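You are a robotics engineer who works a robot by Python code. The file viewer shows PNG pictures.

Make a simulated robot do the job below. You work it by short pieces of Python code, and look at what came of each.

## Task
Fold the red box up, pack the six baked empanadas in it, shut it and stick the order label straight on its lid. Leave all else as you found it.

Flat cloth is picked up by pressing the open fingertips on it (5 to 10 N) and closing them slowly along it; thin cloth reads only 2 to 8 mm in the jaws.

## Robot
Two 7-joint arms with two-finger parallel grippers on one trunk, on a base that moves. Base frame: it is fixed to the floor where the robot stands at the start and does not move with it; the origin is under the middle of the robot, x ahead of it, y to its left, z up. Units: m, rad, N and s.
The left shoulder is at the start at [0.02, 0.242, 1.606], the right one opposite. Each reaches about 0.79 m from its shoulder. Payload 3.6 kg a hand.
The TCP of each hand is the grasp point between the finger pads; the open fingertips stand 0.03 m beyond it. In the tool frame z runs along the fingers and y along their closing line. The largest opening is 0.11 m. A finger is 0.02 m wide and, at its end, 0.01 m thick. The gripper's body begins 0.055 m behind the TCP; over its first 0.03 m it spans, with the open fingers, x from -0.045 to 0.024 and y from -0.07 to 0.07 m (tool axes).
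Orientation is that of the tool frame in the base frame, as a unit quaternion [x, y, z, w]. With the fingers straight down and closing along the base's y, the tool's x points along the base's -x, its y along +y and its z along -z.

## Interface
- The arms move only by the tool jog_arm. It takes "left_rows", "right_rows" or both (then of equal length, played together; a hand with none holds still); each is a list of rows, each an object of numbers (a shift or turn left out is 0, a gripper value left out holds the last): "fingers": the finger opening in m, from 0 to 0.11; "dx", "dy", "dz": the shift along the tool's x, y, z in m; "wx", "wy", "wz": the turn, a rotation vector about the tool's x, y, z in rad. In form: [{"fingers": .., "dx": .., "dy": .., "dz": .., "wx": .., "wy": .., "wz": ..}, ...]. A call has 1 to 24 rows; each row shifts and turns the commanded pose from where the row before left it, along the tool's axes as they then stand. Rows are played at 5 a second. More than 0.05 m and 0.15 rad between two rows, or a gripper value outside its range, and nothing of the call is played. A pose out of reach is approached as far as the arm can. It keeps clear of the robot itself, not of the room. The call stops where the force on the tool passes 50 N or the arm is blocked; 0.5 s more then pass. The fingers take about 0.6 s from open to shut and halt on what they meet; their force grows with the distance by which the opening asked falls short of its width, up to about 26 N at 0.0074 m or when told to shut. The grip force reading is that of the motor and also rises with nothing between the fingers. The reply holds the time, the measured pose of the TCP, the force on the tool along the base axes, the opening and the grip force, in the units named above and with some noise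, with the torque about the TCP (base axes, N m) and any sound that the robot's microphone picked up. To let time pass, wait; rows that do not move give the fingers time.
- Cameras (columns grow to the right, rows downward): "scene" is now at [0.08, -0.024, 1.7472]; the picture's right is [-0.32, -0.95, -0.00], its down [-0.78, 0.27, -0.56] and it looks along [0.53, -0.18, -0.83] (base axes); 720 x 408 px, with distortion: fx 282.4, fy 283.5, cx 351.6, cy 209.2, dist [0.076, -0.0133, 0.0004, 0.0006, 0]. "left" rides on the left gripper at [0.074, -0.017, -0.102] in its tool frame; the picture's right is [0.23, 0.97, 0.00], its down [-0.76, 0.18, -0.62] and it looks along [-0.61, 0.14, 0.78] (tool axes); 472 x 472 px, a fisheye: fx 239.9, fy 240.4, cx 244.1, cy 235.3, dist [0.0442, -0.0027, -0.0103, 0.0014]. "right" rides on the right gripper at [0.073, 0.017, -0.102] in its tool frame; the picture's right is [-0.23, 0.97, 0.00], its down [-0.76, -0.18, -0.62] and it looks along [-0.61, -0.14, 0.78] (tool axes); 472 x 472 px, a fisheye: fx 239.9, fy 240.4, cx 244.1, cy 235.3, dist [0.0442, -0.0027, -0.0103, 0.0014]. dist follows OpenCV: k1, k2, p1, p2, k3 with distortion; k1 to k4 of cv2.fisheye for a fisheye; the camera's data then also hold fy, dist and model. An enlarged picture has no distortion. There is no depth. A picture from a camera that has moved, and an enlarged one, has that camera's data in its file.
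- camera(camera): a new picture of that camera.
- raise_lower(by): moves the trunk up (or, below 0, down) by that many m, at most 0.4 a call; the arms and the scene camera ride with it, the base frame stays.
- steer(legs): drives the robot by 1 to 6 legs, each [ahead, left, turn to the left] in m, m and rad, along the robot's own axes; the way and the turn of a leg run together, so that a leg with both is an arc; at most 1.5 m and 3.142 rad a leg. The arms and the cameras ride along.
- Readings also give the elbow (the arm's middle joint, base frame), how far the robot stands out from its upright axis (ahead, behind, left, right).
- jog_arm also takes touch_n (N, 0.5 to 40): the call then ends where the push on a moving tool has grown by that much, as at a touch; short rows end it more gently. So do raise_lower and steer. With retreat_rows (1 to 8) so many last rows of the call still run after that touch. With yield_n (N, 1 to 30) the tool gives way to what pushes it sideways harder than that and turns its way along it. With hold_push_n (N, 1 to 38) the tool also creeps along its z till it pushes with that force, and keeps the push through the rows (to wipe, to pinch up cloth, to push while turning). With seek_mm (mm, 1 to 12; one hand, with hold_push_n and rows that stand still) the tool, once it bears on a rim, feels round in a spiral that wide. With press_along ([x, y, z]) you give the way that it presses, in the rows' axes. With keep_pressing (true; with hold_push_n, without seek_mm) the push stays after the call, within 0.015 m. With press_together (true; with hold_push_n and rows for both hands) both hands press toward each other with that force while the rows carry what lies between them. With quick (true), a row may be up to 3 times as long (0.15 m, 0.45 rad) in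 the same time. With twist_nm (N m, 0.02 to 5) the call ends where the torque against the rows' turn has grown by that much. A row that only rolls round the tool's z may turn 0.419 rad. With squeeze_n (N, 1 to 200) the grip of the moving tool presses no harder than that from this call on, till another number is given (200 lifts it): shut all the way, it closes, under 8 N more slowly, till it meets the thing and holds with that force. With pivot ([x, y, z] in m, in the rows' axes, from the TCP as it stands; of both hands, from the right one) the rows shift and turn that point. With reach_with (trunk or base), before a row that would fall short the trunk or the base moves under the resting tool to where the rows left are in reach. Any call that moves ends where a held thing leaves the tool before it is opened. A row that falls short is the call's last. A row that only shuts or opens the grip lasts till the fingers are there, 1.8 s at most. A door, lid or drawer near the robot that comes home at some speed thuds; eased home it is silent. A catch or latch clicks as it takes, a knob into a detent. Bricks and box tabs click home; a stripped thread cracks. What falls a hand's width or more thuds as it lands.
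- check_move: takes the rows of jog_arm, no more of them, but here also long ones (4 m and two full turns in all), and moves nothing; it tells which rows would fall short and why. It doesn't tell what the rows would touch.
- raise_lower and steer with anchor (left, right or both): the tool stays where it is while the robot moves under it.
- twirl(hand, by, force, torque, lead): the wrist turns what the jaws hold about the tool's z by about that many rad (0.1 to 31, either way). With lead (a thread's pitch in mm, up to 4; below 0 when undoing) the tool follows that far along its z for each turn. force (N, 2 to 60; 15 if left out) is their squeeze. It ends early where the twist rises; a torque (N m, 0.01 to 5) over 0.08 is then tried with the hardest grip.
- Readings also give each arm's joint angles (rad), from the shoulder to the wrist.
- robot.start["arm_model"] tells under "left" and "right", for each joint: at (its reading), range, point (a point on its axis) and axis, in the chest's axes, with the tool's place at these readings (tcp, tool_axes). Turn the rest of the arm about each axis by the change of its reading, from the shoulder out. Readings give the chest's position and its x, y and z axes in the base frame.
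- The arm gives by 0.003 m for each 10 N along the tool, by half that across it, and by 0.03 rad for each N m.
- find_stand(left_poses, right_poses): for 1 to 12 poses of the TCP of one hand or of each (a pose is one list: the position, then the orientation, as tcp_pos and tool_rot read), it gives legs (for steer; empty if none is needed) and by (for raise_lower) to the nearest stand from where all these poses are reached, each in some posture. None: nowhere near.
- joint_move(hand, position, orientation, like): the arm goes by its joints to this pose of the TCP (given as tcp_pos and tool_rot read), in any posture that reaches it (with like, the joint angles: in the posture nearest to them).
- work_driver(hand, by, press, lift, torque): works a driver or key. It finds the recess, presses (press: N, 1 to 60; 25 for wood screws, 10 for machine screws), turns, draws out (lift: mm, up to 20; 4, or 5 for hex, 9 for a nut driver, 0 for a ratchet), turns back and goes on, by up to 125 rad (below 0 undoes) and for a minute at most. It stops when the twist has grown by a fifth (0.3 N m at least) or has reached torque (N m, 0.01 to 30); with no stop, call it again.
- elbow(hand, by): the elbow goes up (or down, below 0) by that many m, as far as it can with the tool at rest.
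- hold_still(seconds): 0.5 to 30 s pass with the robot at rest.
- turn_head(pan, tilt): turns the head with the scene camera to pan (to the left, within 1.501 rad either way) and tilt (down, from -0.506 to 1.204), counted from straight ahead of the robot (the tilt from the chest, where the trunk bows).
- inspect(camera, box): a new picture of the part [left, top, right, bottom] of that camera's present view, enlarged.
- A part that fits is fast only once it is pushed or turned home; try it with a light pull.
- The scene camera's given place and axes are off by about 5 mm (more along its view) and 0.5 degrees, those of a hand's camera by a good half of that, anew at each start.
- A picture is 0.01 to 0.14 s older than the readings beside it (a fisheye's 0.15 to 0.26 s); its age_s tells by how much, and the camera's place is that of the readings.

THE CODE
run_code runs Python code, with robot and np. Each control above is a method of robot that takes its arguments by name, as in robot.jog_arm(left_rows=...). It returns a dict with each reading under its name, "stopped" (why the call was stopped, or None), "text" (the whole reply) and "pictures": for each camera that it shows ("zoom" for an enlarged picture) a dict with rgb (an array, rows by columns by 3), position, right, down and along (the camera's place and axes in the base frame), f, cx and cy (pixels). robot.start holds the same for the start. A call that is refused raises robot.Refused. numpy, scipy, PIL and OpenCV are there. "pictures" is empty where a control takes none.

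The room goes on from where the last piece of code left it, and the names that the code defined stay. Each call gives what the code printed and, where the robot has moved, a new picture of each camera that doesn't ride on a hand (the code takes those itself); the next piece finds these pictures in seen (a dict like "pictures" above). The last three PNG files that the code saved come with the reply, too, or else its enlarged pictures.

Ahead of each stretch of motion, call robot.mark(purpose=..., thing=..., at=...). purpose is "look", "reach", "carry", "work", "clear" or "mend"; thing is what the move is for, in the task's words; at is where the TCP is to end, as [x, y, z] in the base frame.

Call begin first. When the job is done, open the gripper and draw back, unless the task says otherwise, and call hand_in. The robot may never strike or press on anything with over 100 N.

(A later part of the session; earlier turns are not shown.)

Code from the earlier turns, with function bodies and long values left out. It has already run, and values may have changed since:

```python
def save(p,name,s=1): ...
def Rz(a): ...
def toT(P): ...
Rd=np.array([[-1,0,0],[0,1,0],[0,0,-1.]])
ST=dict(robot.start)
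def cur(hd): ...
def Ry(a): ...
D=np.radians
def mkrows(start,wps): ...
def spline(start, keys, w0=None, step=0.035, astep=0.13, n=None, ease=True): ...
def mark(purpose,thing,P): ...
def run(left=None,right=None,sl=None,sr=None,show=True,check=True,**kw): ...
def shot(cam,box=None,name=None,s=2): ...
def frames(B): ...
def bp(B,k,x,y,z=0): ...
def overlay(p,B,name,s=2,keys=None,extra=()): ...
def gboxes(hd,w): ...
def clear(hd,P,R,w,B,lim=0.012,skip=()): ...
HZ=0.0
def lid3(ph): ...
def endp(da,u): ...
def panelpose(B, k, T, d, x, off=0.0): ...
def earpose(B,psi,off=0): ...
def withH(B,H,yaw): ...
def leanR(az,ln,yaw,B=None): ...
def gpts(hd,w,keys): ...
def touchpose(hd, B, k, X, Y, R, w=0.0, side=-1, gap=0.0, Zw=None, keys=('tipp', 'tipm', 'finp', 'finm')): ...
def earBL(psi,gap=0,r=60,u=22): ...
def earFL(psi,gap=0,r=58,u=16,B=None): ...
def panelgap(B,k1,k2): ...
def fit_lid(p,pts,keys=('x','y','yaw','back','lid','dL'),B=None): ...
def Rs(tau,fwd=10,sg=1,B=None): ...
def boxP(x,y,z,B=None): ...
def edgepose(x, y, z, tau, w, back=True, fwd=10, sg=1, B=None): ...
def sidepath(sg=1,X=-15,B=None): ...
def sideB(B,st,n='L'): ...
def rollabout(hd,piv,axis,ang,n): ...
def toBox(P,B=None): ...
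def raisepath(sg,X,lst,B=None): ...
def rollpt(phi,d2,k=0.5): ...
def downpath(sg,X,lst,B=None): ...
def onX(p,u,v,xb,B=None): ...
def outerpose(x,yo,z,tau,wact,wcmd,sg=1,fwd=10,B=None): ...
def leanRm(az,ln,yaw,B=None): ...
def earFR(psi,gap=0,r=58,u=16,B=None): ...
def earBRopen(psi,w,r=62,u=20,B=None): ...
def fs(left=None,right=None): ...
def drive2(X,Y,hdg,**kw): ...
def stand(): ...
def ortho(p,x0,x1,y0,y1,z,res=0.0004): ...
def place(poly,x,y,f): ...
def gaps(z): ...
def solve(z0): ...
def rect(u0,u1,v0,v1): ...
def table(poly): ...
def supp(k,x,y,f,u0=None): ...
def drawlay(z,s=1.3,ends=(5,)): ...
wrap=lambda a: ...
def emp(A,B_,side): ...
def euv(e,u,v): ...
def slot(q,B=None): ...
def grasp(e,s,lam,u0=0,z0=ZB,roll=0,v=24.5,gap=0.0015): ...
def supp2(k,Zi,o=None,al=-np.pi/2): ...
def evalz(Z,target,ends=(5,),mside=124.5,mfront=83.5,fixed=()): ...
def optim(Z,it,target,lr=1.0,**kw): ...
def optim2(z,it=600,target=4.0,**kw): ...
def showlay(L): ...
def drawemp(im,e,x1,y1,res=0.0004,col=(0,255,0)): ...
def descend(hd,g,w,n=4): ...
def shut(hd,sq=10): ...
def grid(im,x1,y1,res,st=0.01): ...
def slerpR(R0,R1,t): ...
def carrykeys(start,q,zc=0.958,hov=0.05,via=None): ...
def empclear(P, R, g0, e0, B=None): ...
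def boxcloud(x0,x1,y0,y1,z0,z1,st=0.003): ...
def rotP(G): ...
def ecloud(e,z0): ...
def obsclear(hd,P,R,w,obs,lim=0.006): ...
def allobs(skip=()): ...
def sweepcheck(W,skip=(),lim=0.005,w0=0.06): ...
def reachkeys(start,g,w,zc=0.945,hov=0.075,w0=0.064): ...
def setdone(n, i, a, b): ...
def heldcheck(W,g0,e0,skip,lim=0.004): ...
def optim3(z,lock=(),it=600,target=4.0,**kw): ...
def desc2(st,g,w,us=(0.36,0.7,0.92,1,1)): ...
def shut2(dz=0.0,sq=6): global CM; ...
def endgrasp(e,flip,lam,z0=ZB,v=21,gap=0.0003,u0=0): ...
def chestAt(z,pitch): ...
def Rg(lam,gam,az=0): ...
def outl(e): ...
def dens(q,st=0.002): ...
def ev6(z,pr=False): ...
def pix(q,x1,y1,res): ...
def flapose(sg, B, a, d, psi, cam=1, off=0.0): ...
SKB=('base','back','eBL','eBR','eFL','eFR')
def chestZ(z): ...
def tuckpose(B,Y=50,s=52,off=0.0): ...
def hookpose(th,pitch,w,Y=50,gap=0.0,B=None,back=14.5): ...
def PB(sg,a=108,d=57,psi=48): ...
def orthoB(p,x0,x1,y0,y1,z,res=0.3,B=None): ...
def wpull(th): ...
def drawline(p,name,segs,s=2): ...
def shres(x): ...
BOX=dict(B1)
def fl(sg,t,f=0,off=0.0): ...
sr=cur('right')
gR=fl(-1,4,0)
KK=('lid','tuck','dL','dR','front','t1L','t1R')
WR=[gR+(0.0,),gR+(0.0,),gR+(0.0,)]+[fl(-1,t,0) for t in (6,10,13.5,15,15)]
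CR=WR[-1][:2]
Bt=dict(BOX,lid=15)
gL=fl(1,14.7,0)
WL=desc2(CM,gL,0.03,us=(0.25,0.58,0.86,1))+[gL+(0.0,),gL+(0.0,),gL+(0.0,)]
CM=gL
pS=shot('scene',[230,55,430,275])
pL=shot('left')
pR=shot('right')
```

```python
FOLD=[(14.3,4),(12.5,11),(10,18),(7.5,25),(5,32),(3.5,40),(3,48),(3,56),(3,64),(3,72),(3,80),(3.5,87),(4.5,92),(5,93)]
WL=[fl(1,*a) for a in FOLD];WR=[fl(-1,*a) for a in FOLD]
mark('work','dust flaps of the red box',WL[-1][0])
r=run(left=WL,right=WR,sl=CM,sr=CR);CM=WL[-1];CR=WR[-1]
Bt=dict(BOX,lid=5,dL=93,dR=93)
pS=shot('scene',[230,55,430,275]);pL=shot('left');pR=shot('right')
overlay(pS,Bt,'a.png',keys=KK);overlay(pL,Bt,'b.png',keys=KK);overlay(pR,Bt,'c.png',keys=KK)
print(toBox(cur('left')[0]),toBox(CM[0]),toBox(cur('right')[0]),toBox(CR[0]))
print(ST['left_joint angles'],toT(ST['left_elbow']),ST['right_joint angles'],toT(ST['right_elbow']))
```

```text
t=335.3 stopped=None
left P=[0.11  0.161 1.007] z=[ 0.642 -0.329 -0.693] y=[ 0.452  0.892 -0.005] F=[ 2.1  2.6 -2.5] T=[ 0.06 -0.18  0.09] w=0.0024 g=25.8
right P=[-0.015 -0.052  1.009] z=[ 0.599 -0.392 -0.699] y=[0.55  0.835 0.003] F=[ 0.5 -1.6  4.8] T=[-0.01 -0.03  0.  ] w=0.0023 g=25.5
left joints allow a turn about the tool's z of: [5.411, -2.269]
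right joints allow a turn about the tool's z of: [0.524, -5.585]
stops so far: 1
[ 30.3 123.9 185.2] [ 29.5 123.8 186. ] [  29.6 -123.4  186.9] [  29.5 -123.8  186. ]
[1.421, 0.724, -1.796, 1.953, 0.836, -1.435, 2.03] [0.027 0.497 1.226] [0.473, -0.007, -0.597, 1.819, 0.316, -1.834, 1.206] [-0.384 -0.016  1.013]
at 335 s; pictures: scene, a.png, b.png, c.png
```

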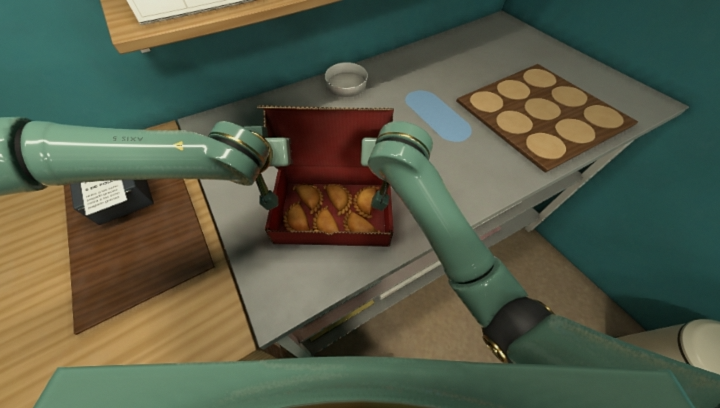

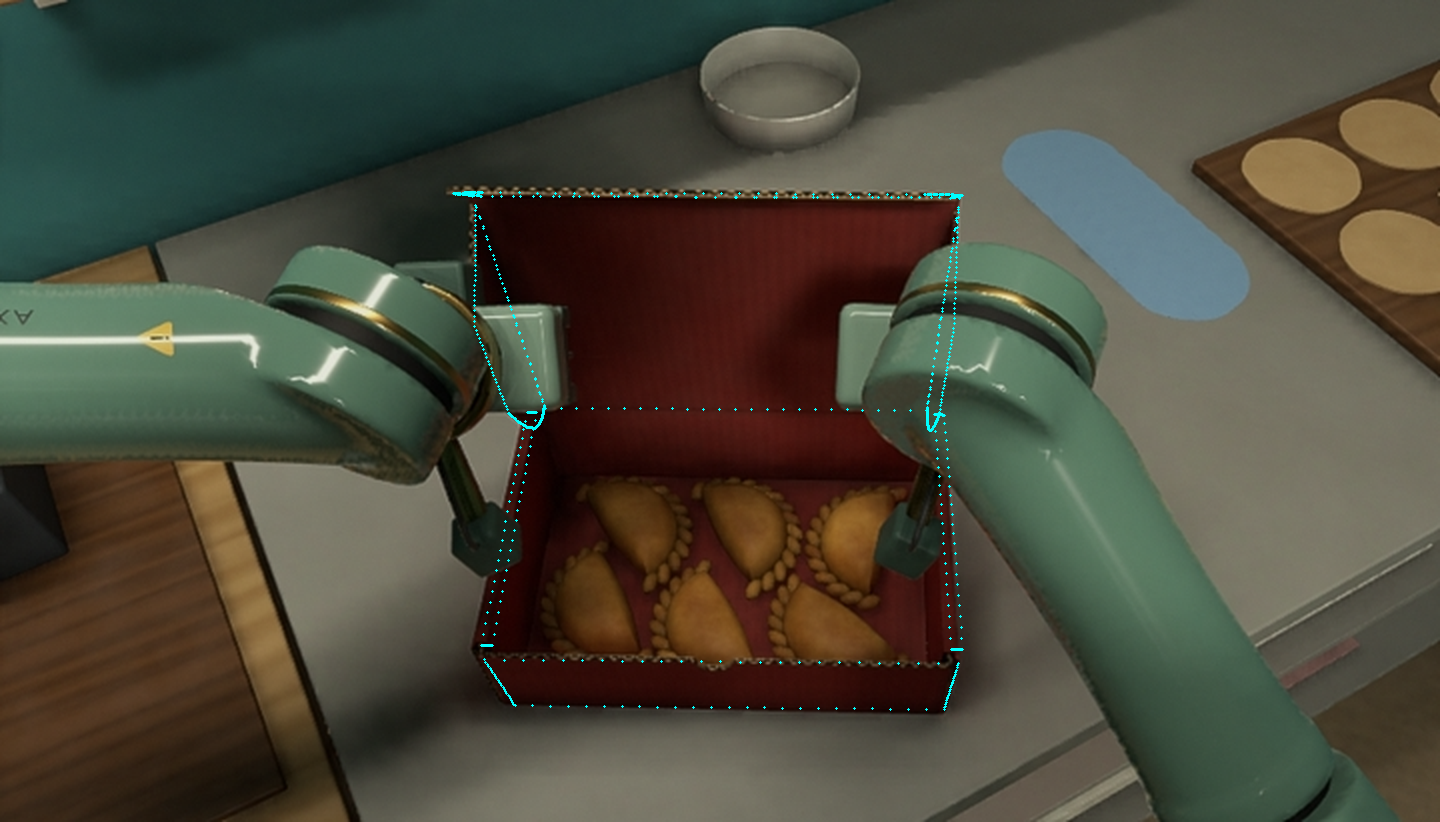

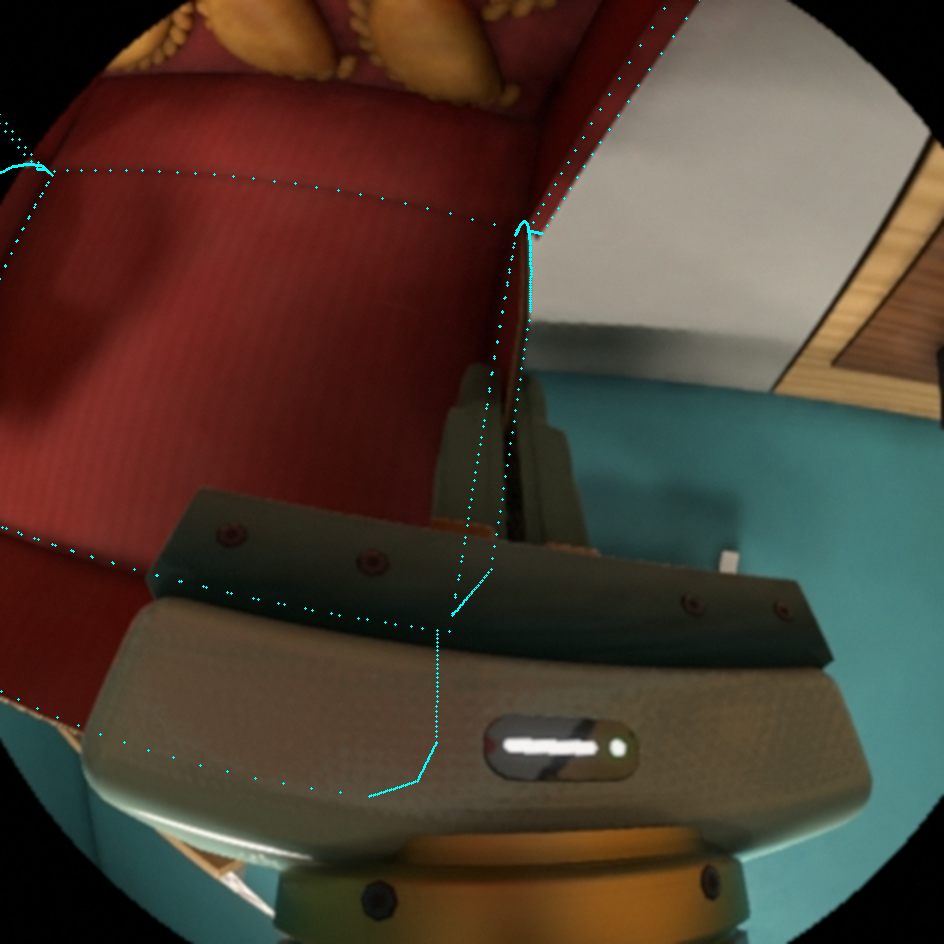

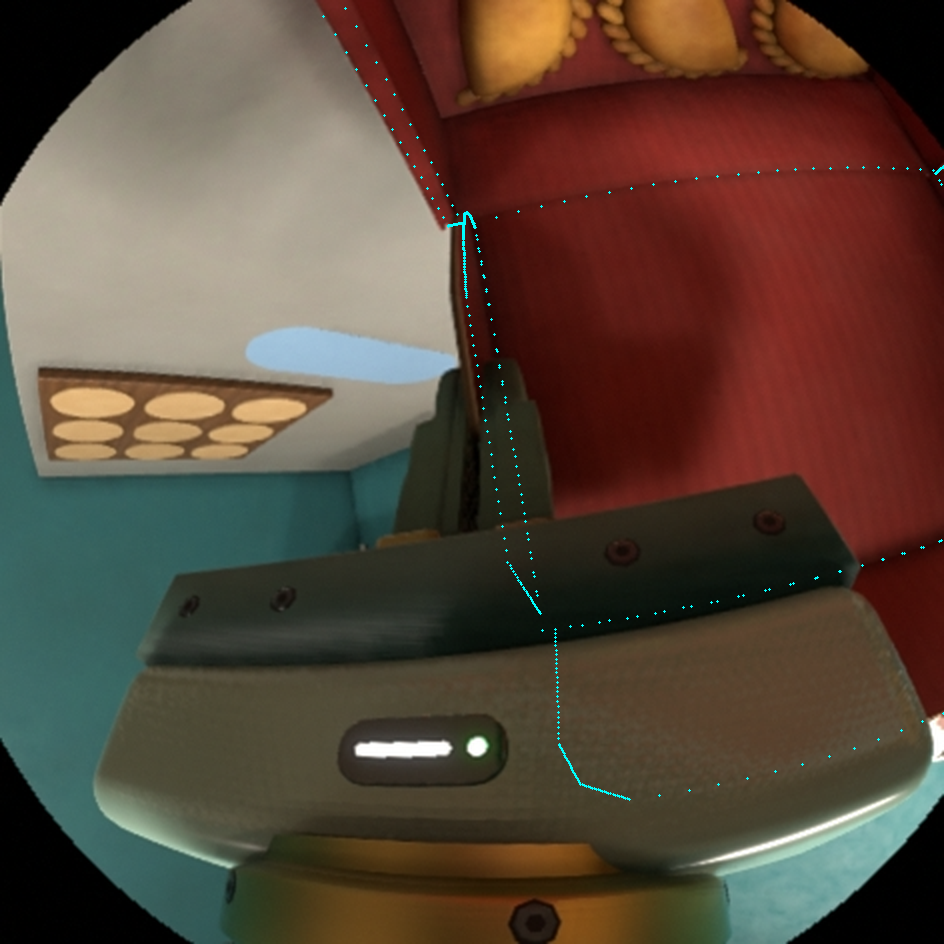

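```python
print(HZ)
pT=shot('scene',[255,165,405,260],'a.png')
pLz=shot('left',[225,70,305,190],'b.png');pRz=shot('right',[190,70,270,190],'c.png')
```

```text
0.0
at 335 s; pictures: a.png, b.png, c.png
```

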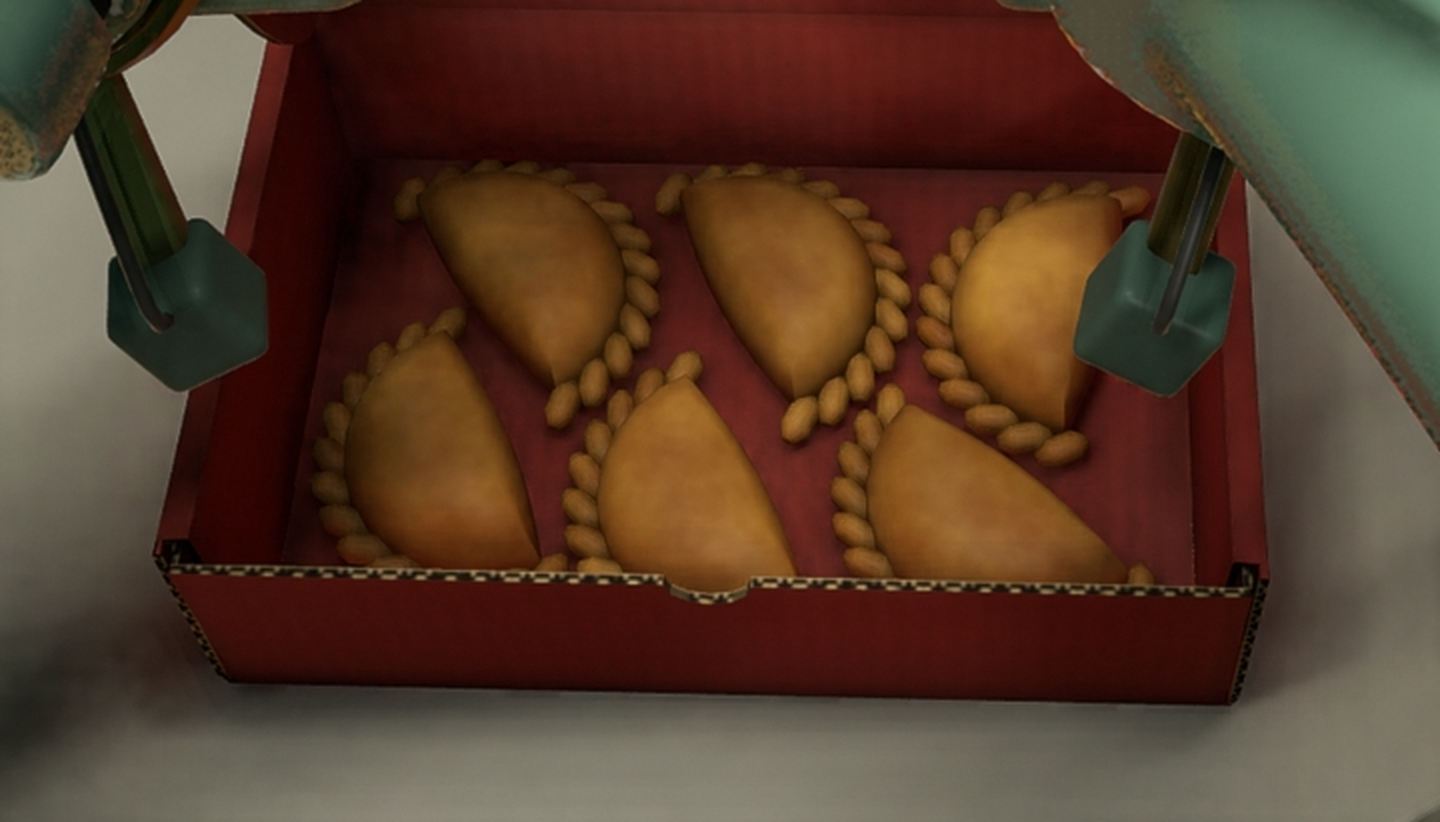

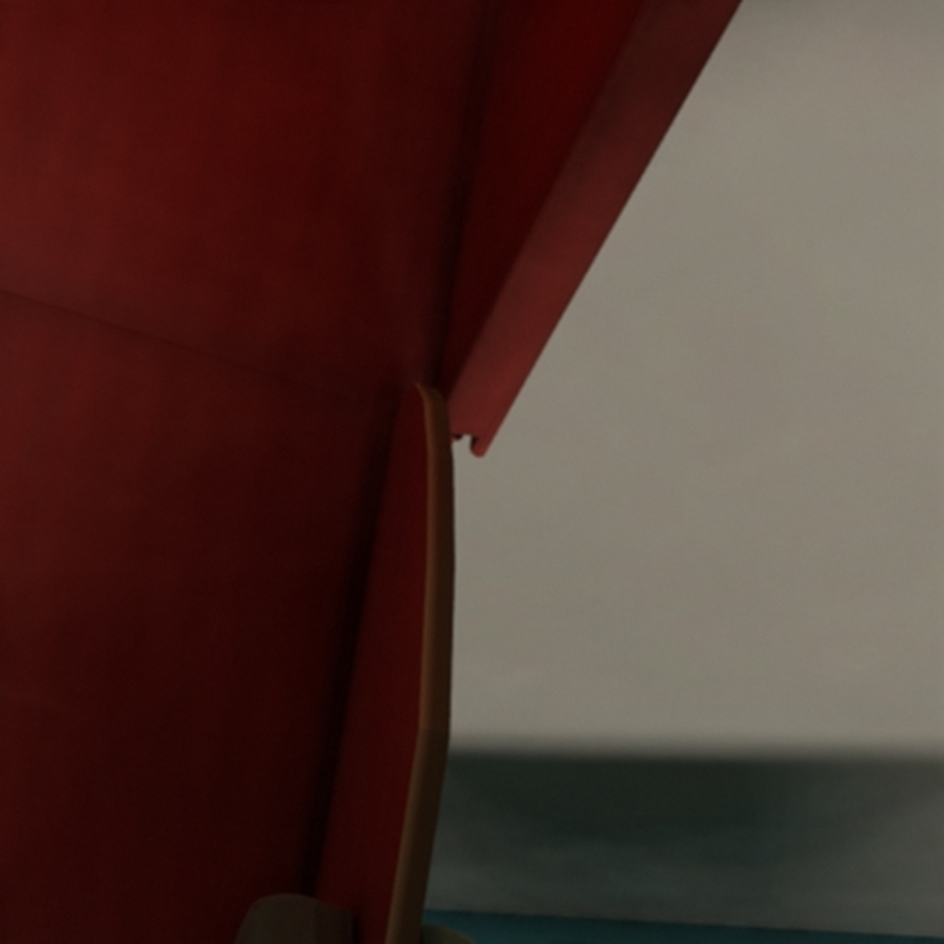

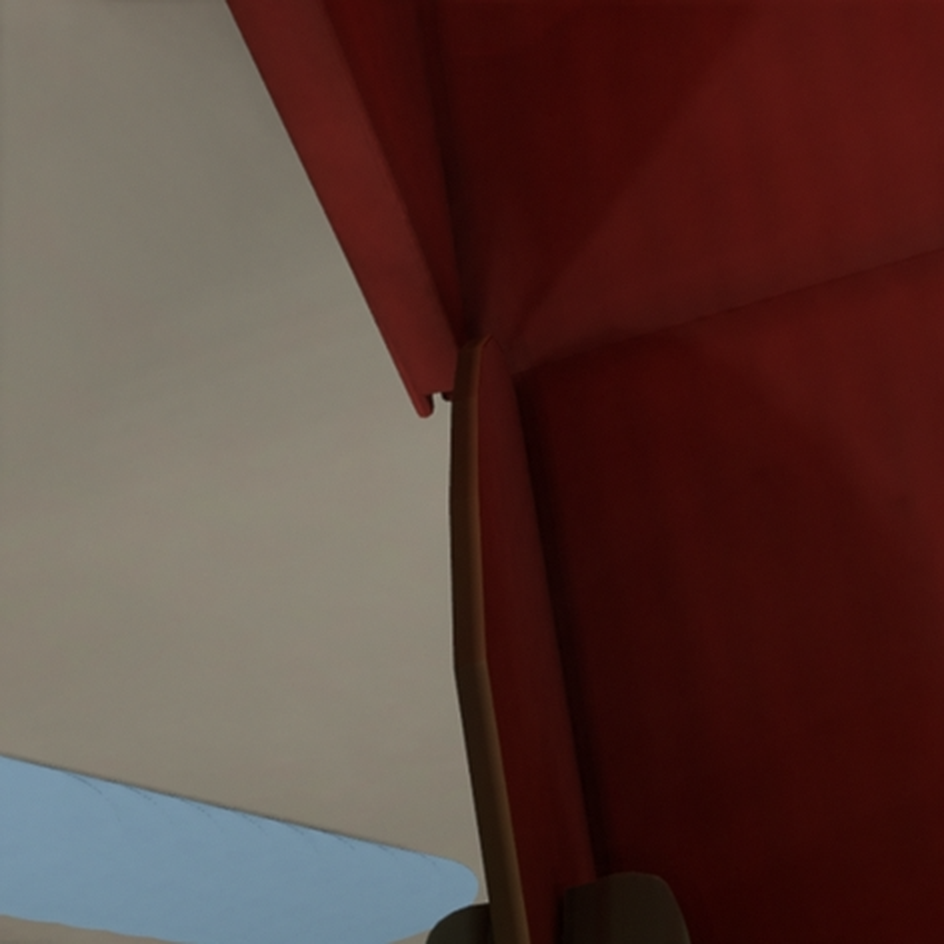

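```python
PULL=[(8,93),(12,93),(17,93),(22,93),(27.5,93),(33,93),(38,92.5),(42.5,92.2),(45,92),(45.5,92)]
WL=[fl(1,*a) for a in PULL];WR=[fl(-1,*a) for a in PULL]
for sg,hd in ((1,'left'),(-1,'right')):
    g=fl(sg,45.5,92);print(clear(hd,g[0],g[1],0.014,dict(BOX,lid=45.5,dL=92,dR=92),0.025,skip=SKB+('dL','dR'))[:3])
mark('work','lid of the red box',WL[-1][0])
r=run(left=WL,right=WR,sl=CM,sr=CR);CM=WL[-1];CR=WR[-1]
Bt=dict(BOX,lid=45.5,dL=92,dR=92)
pS=shot('scene',[230,85,430,275]);pL=shot('left');pR=shot('right')
overlay(pS,Bt,'a.png',keys=KK);overlay(pL,Bt,'b.png',keys=KK);overlay(pR,Bt,'c.png',keys=KK)
print(toBox(cur('left')[0]),toBox(CM[0]),toBox(cur('right')[0]),toBox(CR[0]))
print(ST['left_joint angles'],toT(ST['left_elbow']),ST['right_joint angles'],toT(ST['right_elbow']))
```

```text
[(18.3, 'body', 't1L'), (18.3, 'body', 't2L'), (18.7, 'body', 'sL')]
[(18.3, 'body', 't1R'), (18.3, 'body', 't2R'), (18.7, 'body', 'sR')]
t=337.7 stopped=None
left P=[0.061 0.192 0.939] z=[ 0.876 -0.478 -0.065] y=[ 0.477  0.878 -0.033] F=[ 3.5  3.6 -1.1] T=[ 0.01 -0.02  0.27] w=0.0024 g=26.1
right P=[-0.065 -0.023  0.942] z=[ 0.849 -0.524 -0.063] y=[0.526 0.85  0.026] F=[ 0.1 -3.9  6.5] T=[-0.26 -0.29 -0.19] w=0.0023 g=26.5
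left joints allow a turn about the tool's z of: [6.283, -1.745]
right joints allow a turn about the tool's z of: [1.396, -6.283]
stops so far: 1
[-28.  125.4 117.2] [-29.  124.7 118. ] [ -28.4 -123.9  120.5] [ -29.  -124.7  118. ]
[0.969, 0.66, -1.943, 1.815, -0.236, -1.798, 2.686] [-0.025  0.507  1.115] [0.258, 0.274, -1.018, 1.684, -0.871, -1.225, 1.923] [-0.484 -0.05   0.989]
at 338 s; pictures: scene, a.png, b.png, c.png
```

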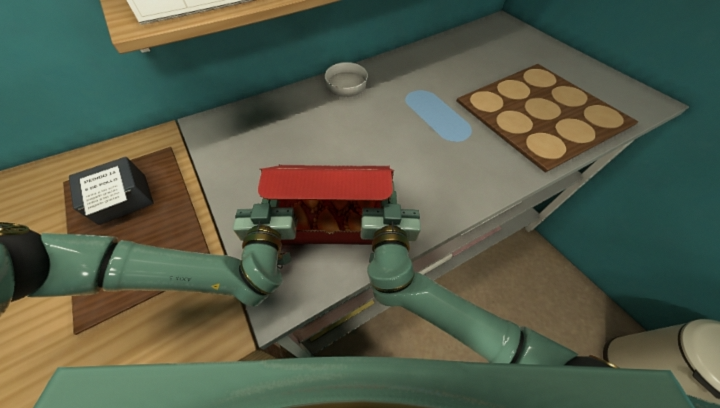

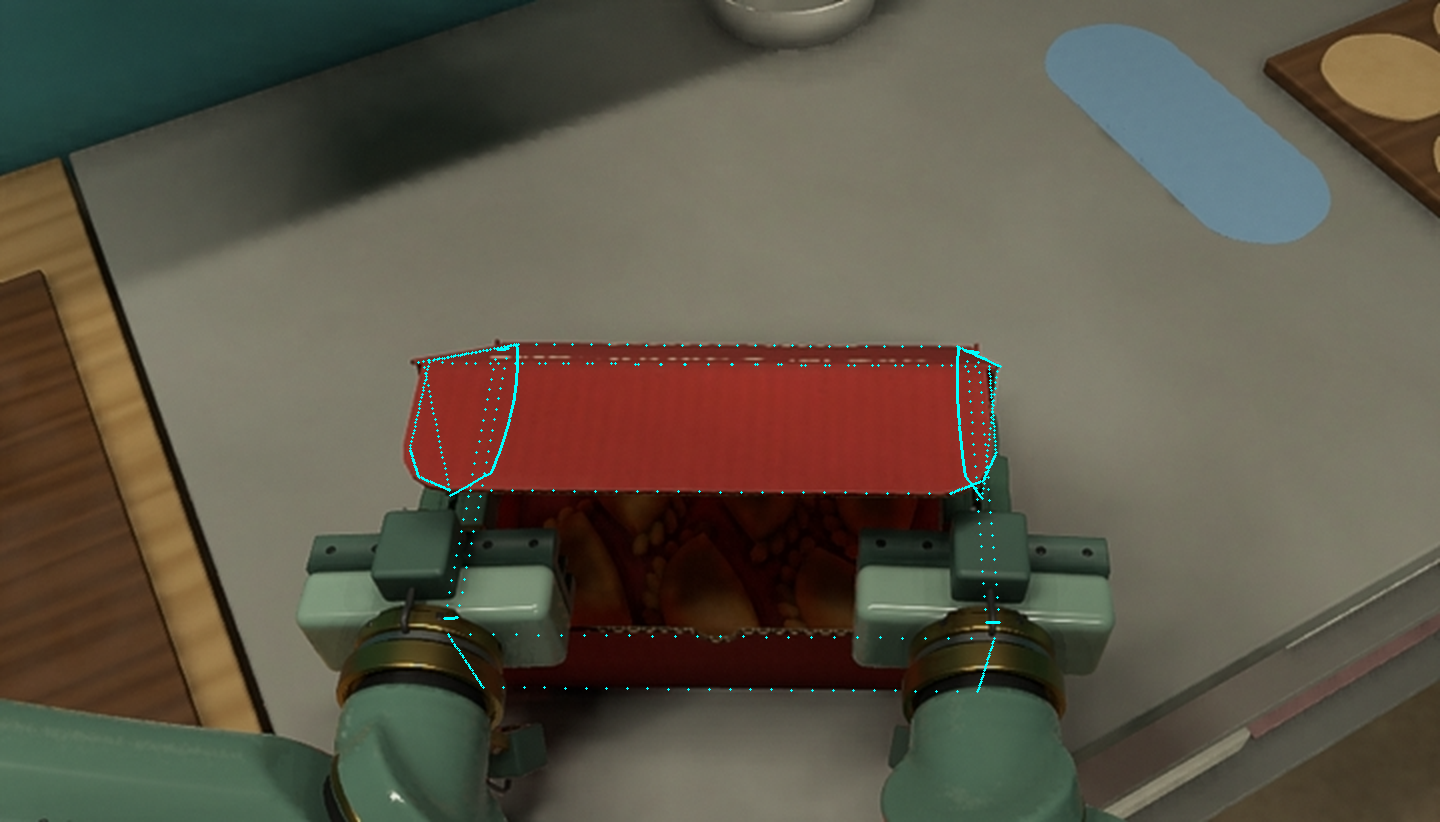

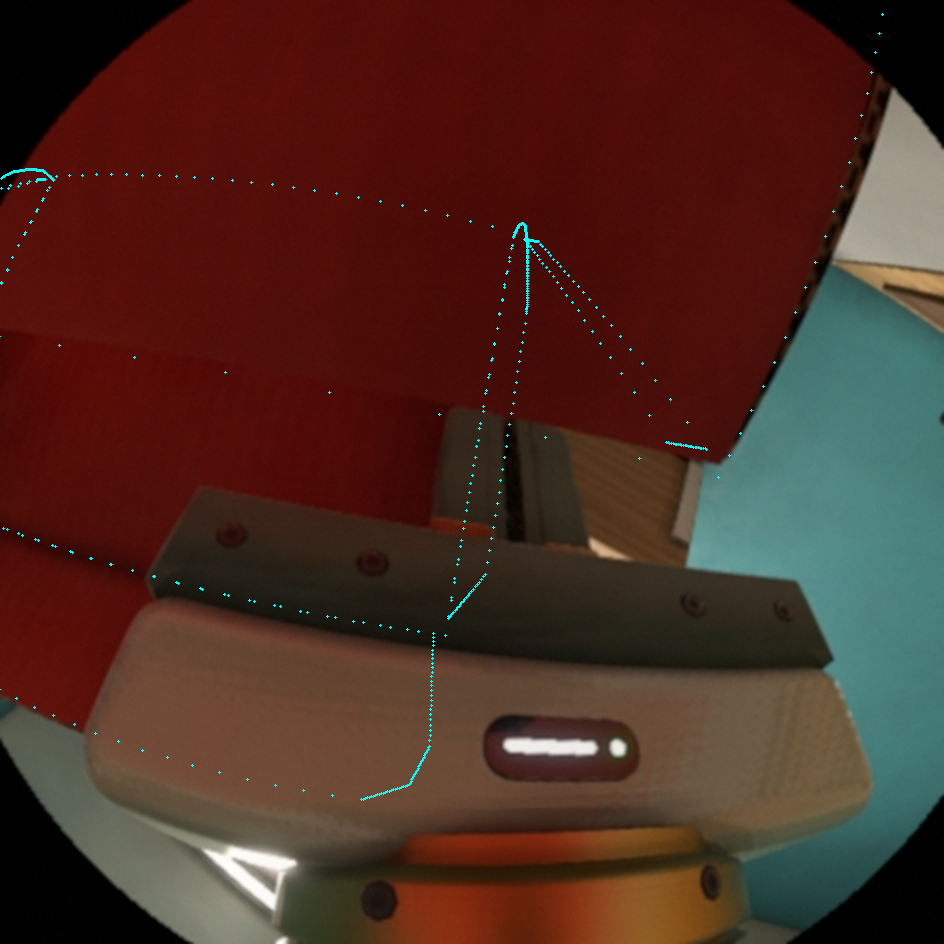

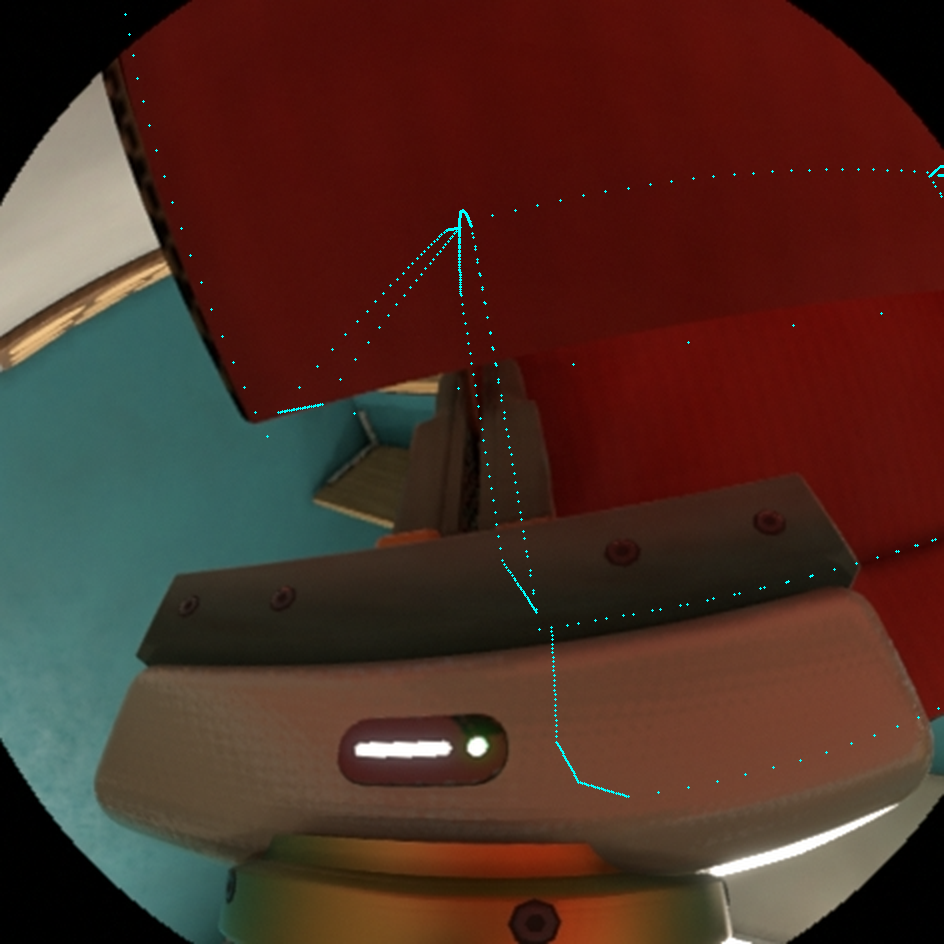

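```python
BOX=dict(BOX,lid=45.0,dL=89,dR=89)
d_=boxP(1.5,1.0,0)-boxP(0,0,0);BOX['x']+=d_[0];BOX['y']+=d_[1]
def Rb(pitch,yaw=0,roll=0,B=None): return Rz((B or BOX)['yaw']+D(yaw))@Ry(-D(90-pitch))@Rz(D(roll))@Rd
def supportpose(B,k,X,Y,R,w,depth=0.0):
    # the fingertip corner (or edge) nearest the panel's outer face goes to (X,Y) on that face
    F=frames(B)[k];n=-F[:3,2];C=np.array([[x,y,0.03] for x in (-0.01,0.01) for y in (-w/2-0.01,w/2+0.01)])@R.T
    hgt=C@n;c=C[hgt<hgt.min()+0.0006].mean(0)
    return (F@np.array([X/1000,Y/1000,-0.0015,1]))[:3]-n*depth-c,R
def handpts(hd,P,R,w,st=0.008):
    o=[]
    for g,(lo,hi) in gboxes(hd,w).items():
        G=np.array(np.meshgrid(*[np.linspace(a,b,max(2,int((b-a)/st)+1)) for a,b in zip(lo,hi)])).reshape(3,-1).T
        o.append(G[((G==lo)|(G==hi)).any(1)])
    return np.vstack(o)@R.T+P
def handgap(gl,wl,gr,wr): return obsclear('left',gl[0],gl[1],wl,{'R':handpts('right',gr[0],gr[1],wr)},0.06)[:1]
RA=Rb(72,50);RBt=Rb(76);AY,BY,AA,BS=-48,42,82,49
def poseA(t,depth=0.0): return supportpose(dict(BOX,lid=t),'lid',163.3+AA,AY,RA,0.0,depth)
def poseB(t,u,depth=0.0): return supportpose(dict(BOX,lid=t,tuck=u),'tuck',341+BS,BY,RBt,0.036,depth)
for t,u in ((45,47),(60,47),(62,60),(64,80),(66,100),(70,100),(73,99),(75,97),(91,90)):
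    B=dict(BOX,lid=t,tuck=u);a=poseA(t);b=poseB(t,u)
    print(t,u,'E',toBox(bp(B,'tuck',407.5,0,0)),'A',toBox(a[0]),[c for c in clear('right',a[0],a[1],0,B,0.025) if c[1][:3]!='tip'][:1],'B',toBox(b[0]),[c for c in clear('left',b[0],b[1],0.036,B,0.025) if c[2]!='tuck' or c[1][:3]!='tip'][:2],handgap(b,0.036,a,0))
print(toBox(bp(BOX,'front',-163.3,0,1.5)))
# right hand: let go, round the side of the lid, on to its top
cR=CR;zt_=cR[1][:,2];aH=poseA(45,-0.002)
W1R=[cR+(0.016,),cR+(0.016,),(cR[0]-zt_*0.015,cR[1],0.016),(cR[0]-zt_*0.042,cR[1],0.016)]
st=W1R[-1][:2]
keys=[(boxP(-88,-150,130),Rb(10,6),0.014),(boxP(-75,-200,165),Rb(28,22),0.006),(boxP(-20,-195,205),Rb(52,40),0.0),(boxP(28,-110,200),Rb(69,49),0.0),(aH[0]+[0,0,0.018],RA,0.0),(aH[0],RA,0.0)]
W2R=spline(st,keys,w0=0.016,step=0.033,astep=0.125);print(len(W2R))
for w_ in W1R[2:]+W2R: print(toBox(w_[0]),clear('right',w_[0],w_[1],w_[2],BOX,0.02,skip=('base',))[:2],handgap(CM,0.003,w_,w_[2]))
print(robot.check_move(right_rows=mkrows(CR,W1R[-1:]+W2R+[poseA(60),poseA(75),poseA(91)]))['text'])
```

```text
45 47 E [-96.3  -0.  201. ] A [ 45.  -54.2 164.8] [(5.4, 'body', 'lid')] B [-76.4  42.  234.2] [(21.5, 'finm', 'tuck'), (21.5, 'finp', 'tuck')] [(28.3, 'body', 'R')]
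60 47 E [-123.1   -0.   147.8] A [ 31.2 -54.2 148.4] [(12.9, 'finp', 'lid')] B [-113.9   42.   183. ] [(21.8, 'finm', 'tuck'), (21.8, 'finp', 'tuck')] [(42.9, 'body', 'R')]
62 60 E [-119.5    0.   126.4] A [ 29.7 -54.2 146. ] [(13.6, 'finp', 'lid')] B [-122.1   42.   163.3] [(21.1, 'finm', 'tuck'), (21.1, 'finp', 'tuck')] [(49.7, 'body', 'R')]
64 80 E [-105.6    0.   102. ] A [ 28.3 -54.2 143.5] [(14.2, 'finp', 'lid')] B [-113.1   42.   143.5] [(17.2, 'finm', 'tuck'), (17.2, 'finp', 'tuck')] [(41.9, 'body', 'R')]
66 100 E [-85.7  -0.   85.1] A [ 27.  -54.2 141. ] [(14.8, 'finp', 'lid')] B [-99.4  42.  129. ] [(11.0, 'finm', 'tuck'), (11.0, 'finp', 'tuck')] [(29.1, 'body', 'R')]
70 100 E [-86.1  -0.   72.6] A [ 24.6 -54.2 135.7] [(16.1, 'finp', 'lid')] B [-101.    42.   116.8] [(9.5, 'finm', 'tuck'), (9.5, 'finp', 'tuck')] [(29.0, 'body', 'R')]
73 99 E [-87.    0.   63.5] A [ 23.  -54.2 131.7] [(17.0, 'finp', 'lid')] B [-102.5   42.   107.7] [(4.1, 'tipm', 'front'), (4.1, 'tipp', 'front')] [(29.8, 'body', 'R')]
75 97 E [-88.9  -0.   57.6] A [ 22.1 -54.2 129. ] [(17.4, 'finp', 'lid')] B [-104.4   42.   101.8] [(-1.2, 'tipm', 'front'), (-1.2, 'tipp', 'front')] [(31.3, 'body', 'R')]
91 90 E [-85.8   0.    7.7] A [ 10.7 -47.8 106.5] [(20.8, 'finp', 'lid')] B [-104.1   42.    51.9] [(-6.2, 'tipp', 'front'), (-4.5, 'tipm', 'front')] [(24.9, 'body', 'R')]
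[-95.1   0.   72.6]
16
[ -45.5 -125.4  119. ] [(4.3, 'finm', 'dR'), (4.3, 'tipm', 'dR')] []
[ -72.4 -124.8  120.9] [(4.3, 'tipm', 'dR'), (8.6, 'tipp', 'dR')] []
[ -81.4 -136.3  124.4] [(-0.9, 'tipp', 'dR'), (13.8, 'tipm', 'dR')] []
[ -88.  -152.5  131.4] [(3.9, 'tipp', 'dR')] []
[ -85.9 -168.4  140.7] [(17.9, 'tipp', 'dR')] []
[ -81.4 -184.6  151.2] [] []
[ -76.4 -197.3  161.8] [] []
[ -70.9 -203.7  172.1] [] []
[ -60.1 -206.   184.1] [] []
[ -46.  -204.7  195.4] [] []
[ -30.5 -200.1  203.1] [] []
[ -15.6 -191.5  204.9] [] []
[   0.6 -167.9  204. ] [] []
[  16.8 -135.1  202.1] [(7.8, 'tipp', 'dR'), (7.8, 'tipp', 'lid')] []
[  30.5 -103.9  199.3] [(14.2, 'tipp', 'lid'), (19.6, 'tipm', 'lid')] []
[ 42.6 -67.3 192.9] [(18.0, 'tipp', 'lid')] []
[ 46.4 -54.2 181.8] [(12.8, 'tipp', 'lid'), (18.3, 'tipm', 'lid')] []
[ 46.4 -54.2 166.2] [(2.7, 'tipp', 'lid'), (6.8, 'body', 'lid')] []
every row is in reach
at 338 s; pictures: scene
```

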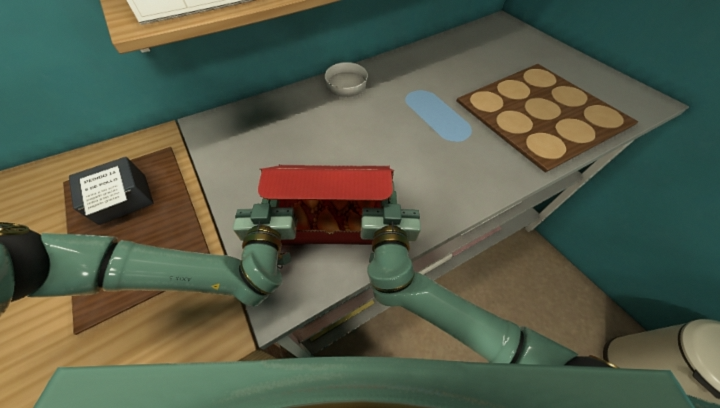

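```python
for pt,yw in ((78,35),(80,45),(84,45),(84,55),(80,35)):
    RA=Rb(pt,yw);AY=-55;o=[]
    a=poseA(45);o.append([c for c in clear('right',a[0],a[1],0,BOX,0.04) if c[1][:3] not in ('tip','fin')][:1])
    o.append(handgap(poseB(66,100),0.036,poseA(66),0));o.append(handgap(poseB(73,99),0.036,poseA(73),0))
    wl=poseB(66,100);wl=wl[0]-0.2*wl[1][:,2];wr=poseA(66);wr=wr[0]-0.2*wr[1][:,2]
    print(pt,yw,o,np.linalg.norm(wl-wr))
RA=Rb(81,45);aH=poseA(45,-0.002)
W1R=[cR+(0.018,),cR+(0.018,),(cR[0]-zt_*0.016,cR[1],0.018),(cR[0]-zt_*0.042,cR[1],0.018),(cR[0]-zt_*0.063,cR[1],0.018)]
st=W1R[-1][:2]
keys=[(boxP(-103,-150,134),Rb(11,6),0.014),(boxP(-85,-203,170),Rb(31,21),0.006),(boxP(-20,-198,212),Rb(58,37),0.0),(boxP(32,-118,207),Rb(78,44),0.0),(aH[0]+[0,0,0.018],RA,0.0),(aH[0],RA,0.0)]
W2R=spline(st,keys,w0=0.018,step=0.033,astep=0.125);print(len(W2R))
for w_ in W1R[2:]+W2R: print(toBox(w_[0]),clear('right',w_[0],w_[1],w_[2],BOX,0.02,skip=('base',))[:2],handgap(CM,0.003,w_,w_[2]))
print(robot.check_move(right_rows=mkrows(CR,W1R[-1:]+W2R+[poseA(60),poseA(75),poseA(91)]))['text'])
```

```text
78 35 [[(9.8, 'body', 'lid')], [(37.6, 'body', 'R')], [(38.0, 'pack', 'R')]] 0.19059277569145144
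80 45 [[(10.7, 'body', 'lid')], [(36.1, 'body', 'R')], [(37.3, 'body', 'R')]] 0.19808922518700478
84 45 [[(13.4, 'body', 'lid')], [(40.0, 'body', 'R')], [(41.5, 'body', 'R')]] 0.2004018884646
84 55 [[(12.8, 'body', 'lid')], [(38.4, 'body', 'R')], [(39.9, 'body', 'R')]] 0.20300404257108684
80 35 [[(11.6, 'body', 'lid')], [(38.4, 'pack', 'R')], [(38.1, 'pack', 'R')]] 0.19262911942469219
17
[ -46.5 -125.4  119.1] [(5.3, 'finm', 'dR'), (5.3, 'tipm', 'dR')] []
[ -72.4 -124.8  120.9] [(5.3, 'tipm', 'dR'), (9.6, 'tipp', 'dR')] []
[ -93.4 -124.3  122.4] [(10.4, 'tipm', 'dR'), (13.4, 'tipp', 'dR')] []
[ -98.9 -134.8  126.6] [(11.4, 'tipp', 'dR'), (17.7, 'tipm', 'dR')] []
[-102.9 -150.7  134.4] [(16.2, 'tipp', 'dR')] []
[ -99.6 -165.9  143.4] [] []
[ -94.2 -182.1  153.3] [] []
[ -88.5 -196.2  163.4] [] []
[ -83.3 -205.1  173. ] [] []
[ -73.7 -209.5  184.3] [] []
[ -59.4 -210.1  196. ] [] []
[ -42.8 -207.3  205.9] [] []
[ -26.  -201.2  211.5] [] []
[ -10.  -189.1  211.8] [] []
[   7.8 -163.9  210.6] [] []
[  24.4 -133.6  208.5] [(15.1, 'tipp', 'dR'), (15.1, 'tipp', 'lid')] []
[  37.2 -104.3  204.9] [] []
[ 46.8 -69.6 194.9] [] []
[ 49.3 -58.4 180.8] [(12.3, 'tipp', 'lid'), (17.5, 'tipm', 'lid')] []
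[ 49.3 -58.4 165.8] [(2.5, 'tipp', 'lid'), (7.2, 'tipm', 'lid')] []
every row is in reach
at 338 s; pictures: scene
```

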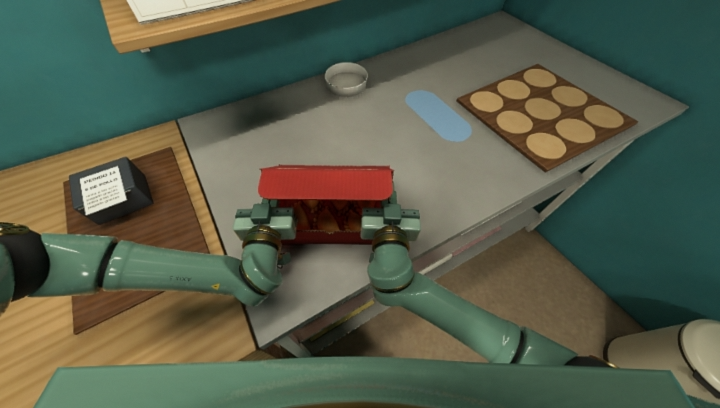

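```python
cL=fl(1,45.5,90);cR=fl(-1,45.5,90)
# keep the hands where they are along the box: the model was shifted by 1.5 mm
cL=(cL[0]-d_,cL[1]);cR=(cR[0]-d_,cR[1]);print(toBox(cL[0])-toBox(CM[0]),toBox(cR[0])-toBox(CR[0]))
zt_=cR[1][:,2]
W1R=[cR+(None,),cR+(0.018,),cR+(0.018,),(cR[0]-zt_*0.016,cR[1],0.018),(cR[0]-zt_*0.042,cR[1],0.018),(cR[0]-zt_*0.063,cR[1],0.018)]
st=W1R[-1][:2]
W2R=spline(st,keys,w0=0.018,step=0.033,astep=0.125)
mark('clear','dust flap of the red box',W2R[5][0])
r=run(left=[cL],right=W1R+W2R[:6],sl=CM,sr=CR);CM=cL;CR=W2R[5][:2]
pS=shot('scene',[230,85,430,275]);pR=shot('right')
overlay(pS,BOX,'a.png',keys=KK);save(pR,'b.png',2);overlay(pR,BOX,'c.png',keys=KK)
```

```text
[-0.1  2.  -0.1] [-0.1 -2.  -0.1]
t=340.9 stopped=None
left P=[0.061 0.191 0.939] z=[ 0.861 -0.505 -0.064] y=[ 0.506  0.863 -0.005] F=[1.  1.4 3.3] T=[-0.1  -0.14 -0.07] w=0.0024 g=26.0
right P=[-0.151 -0.065  0.995] z=[ 0.829 -0.114 -0.547] y=[ 0.131  0.991 -0.008] F=[-0.2  0.5 -0.6] T=[-0.02 -0.02  0.01] w=0.0051 g=0.1
left joints allow a turn about the tool's z of: [6.283, -1.92]
right joints allow a turn about the tool's z of: [2.793, -5.411]
stops so far: 1
at 341 s; pictures: scene, a.png, b.png, c.png
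```

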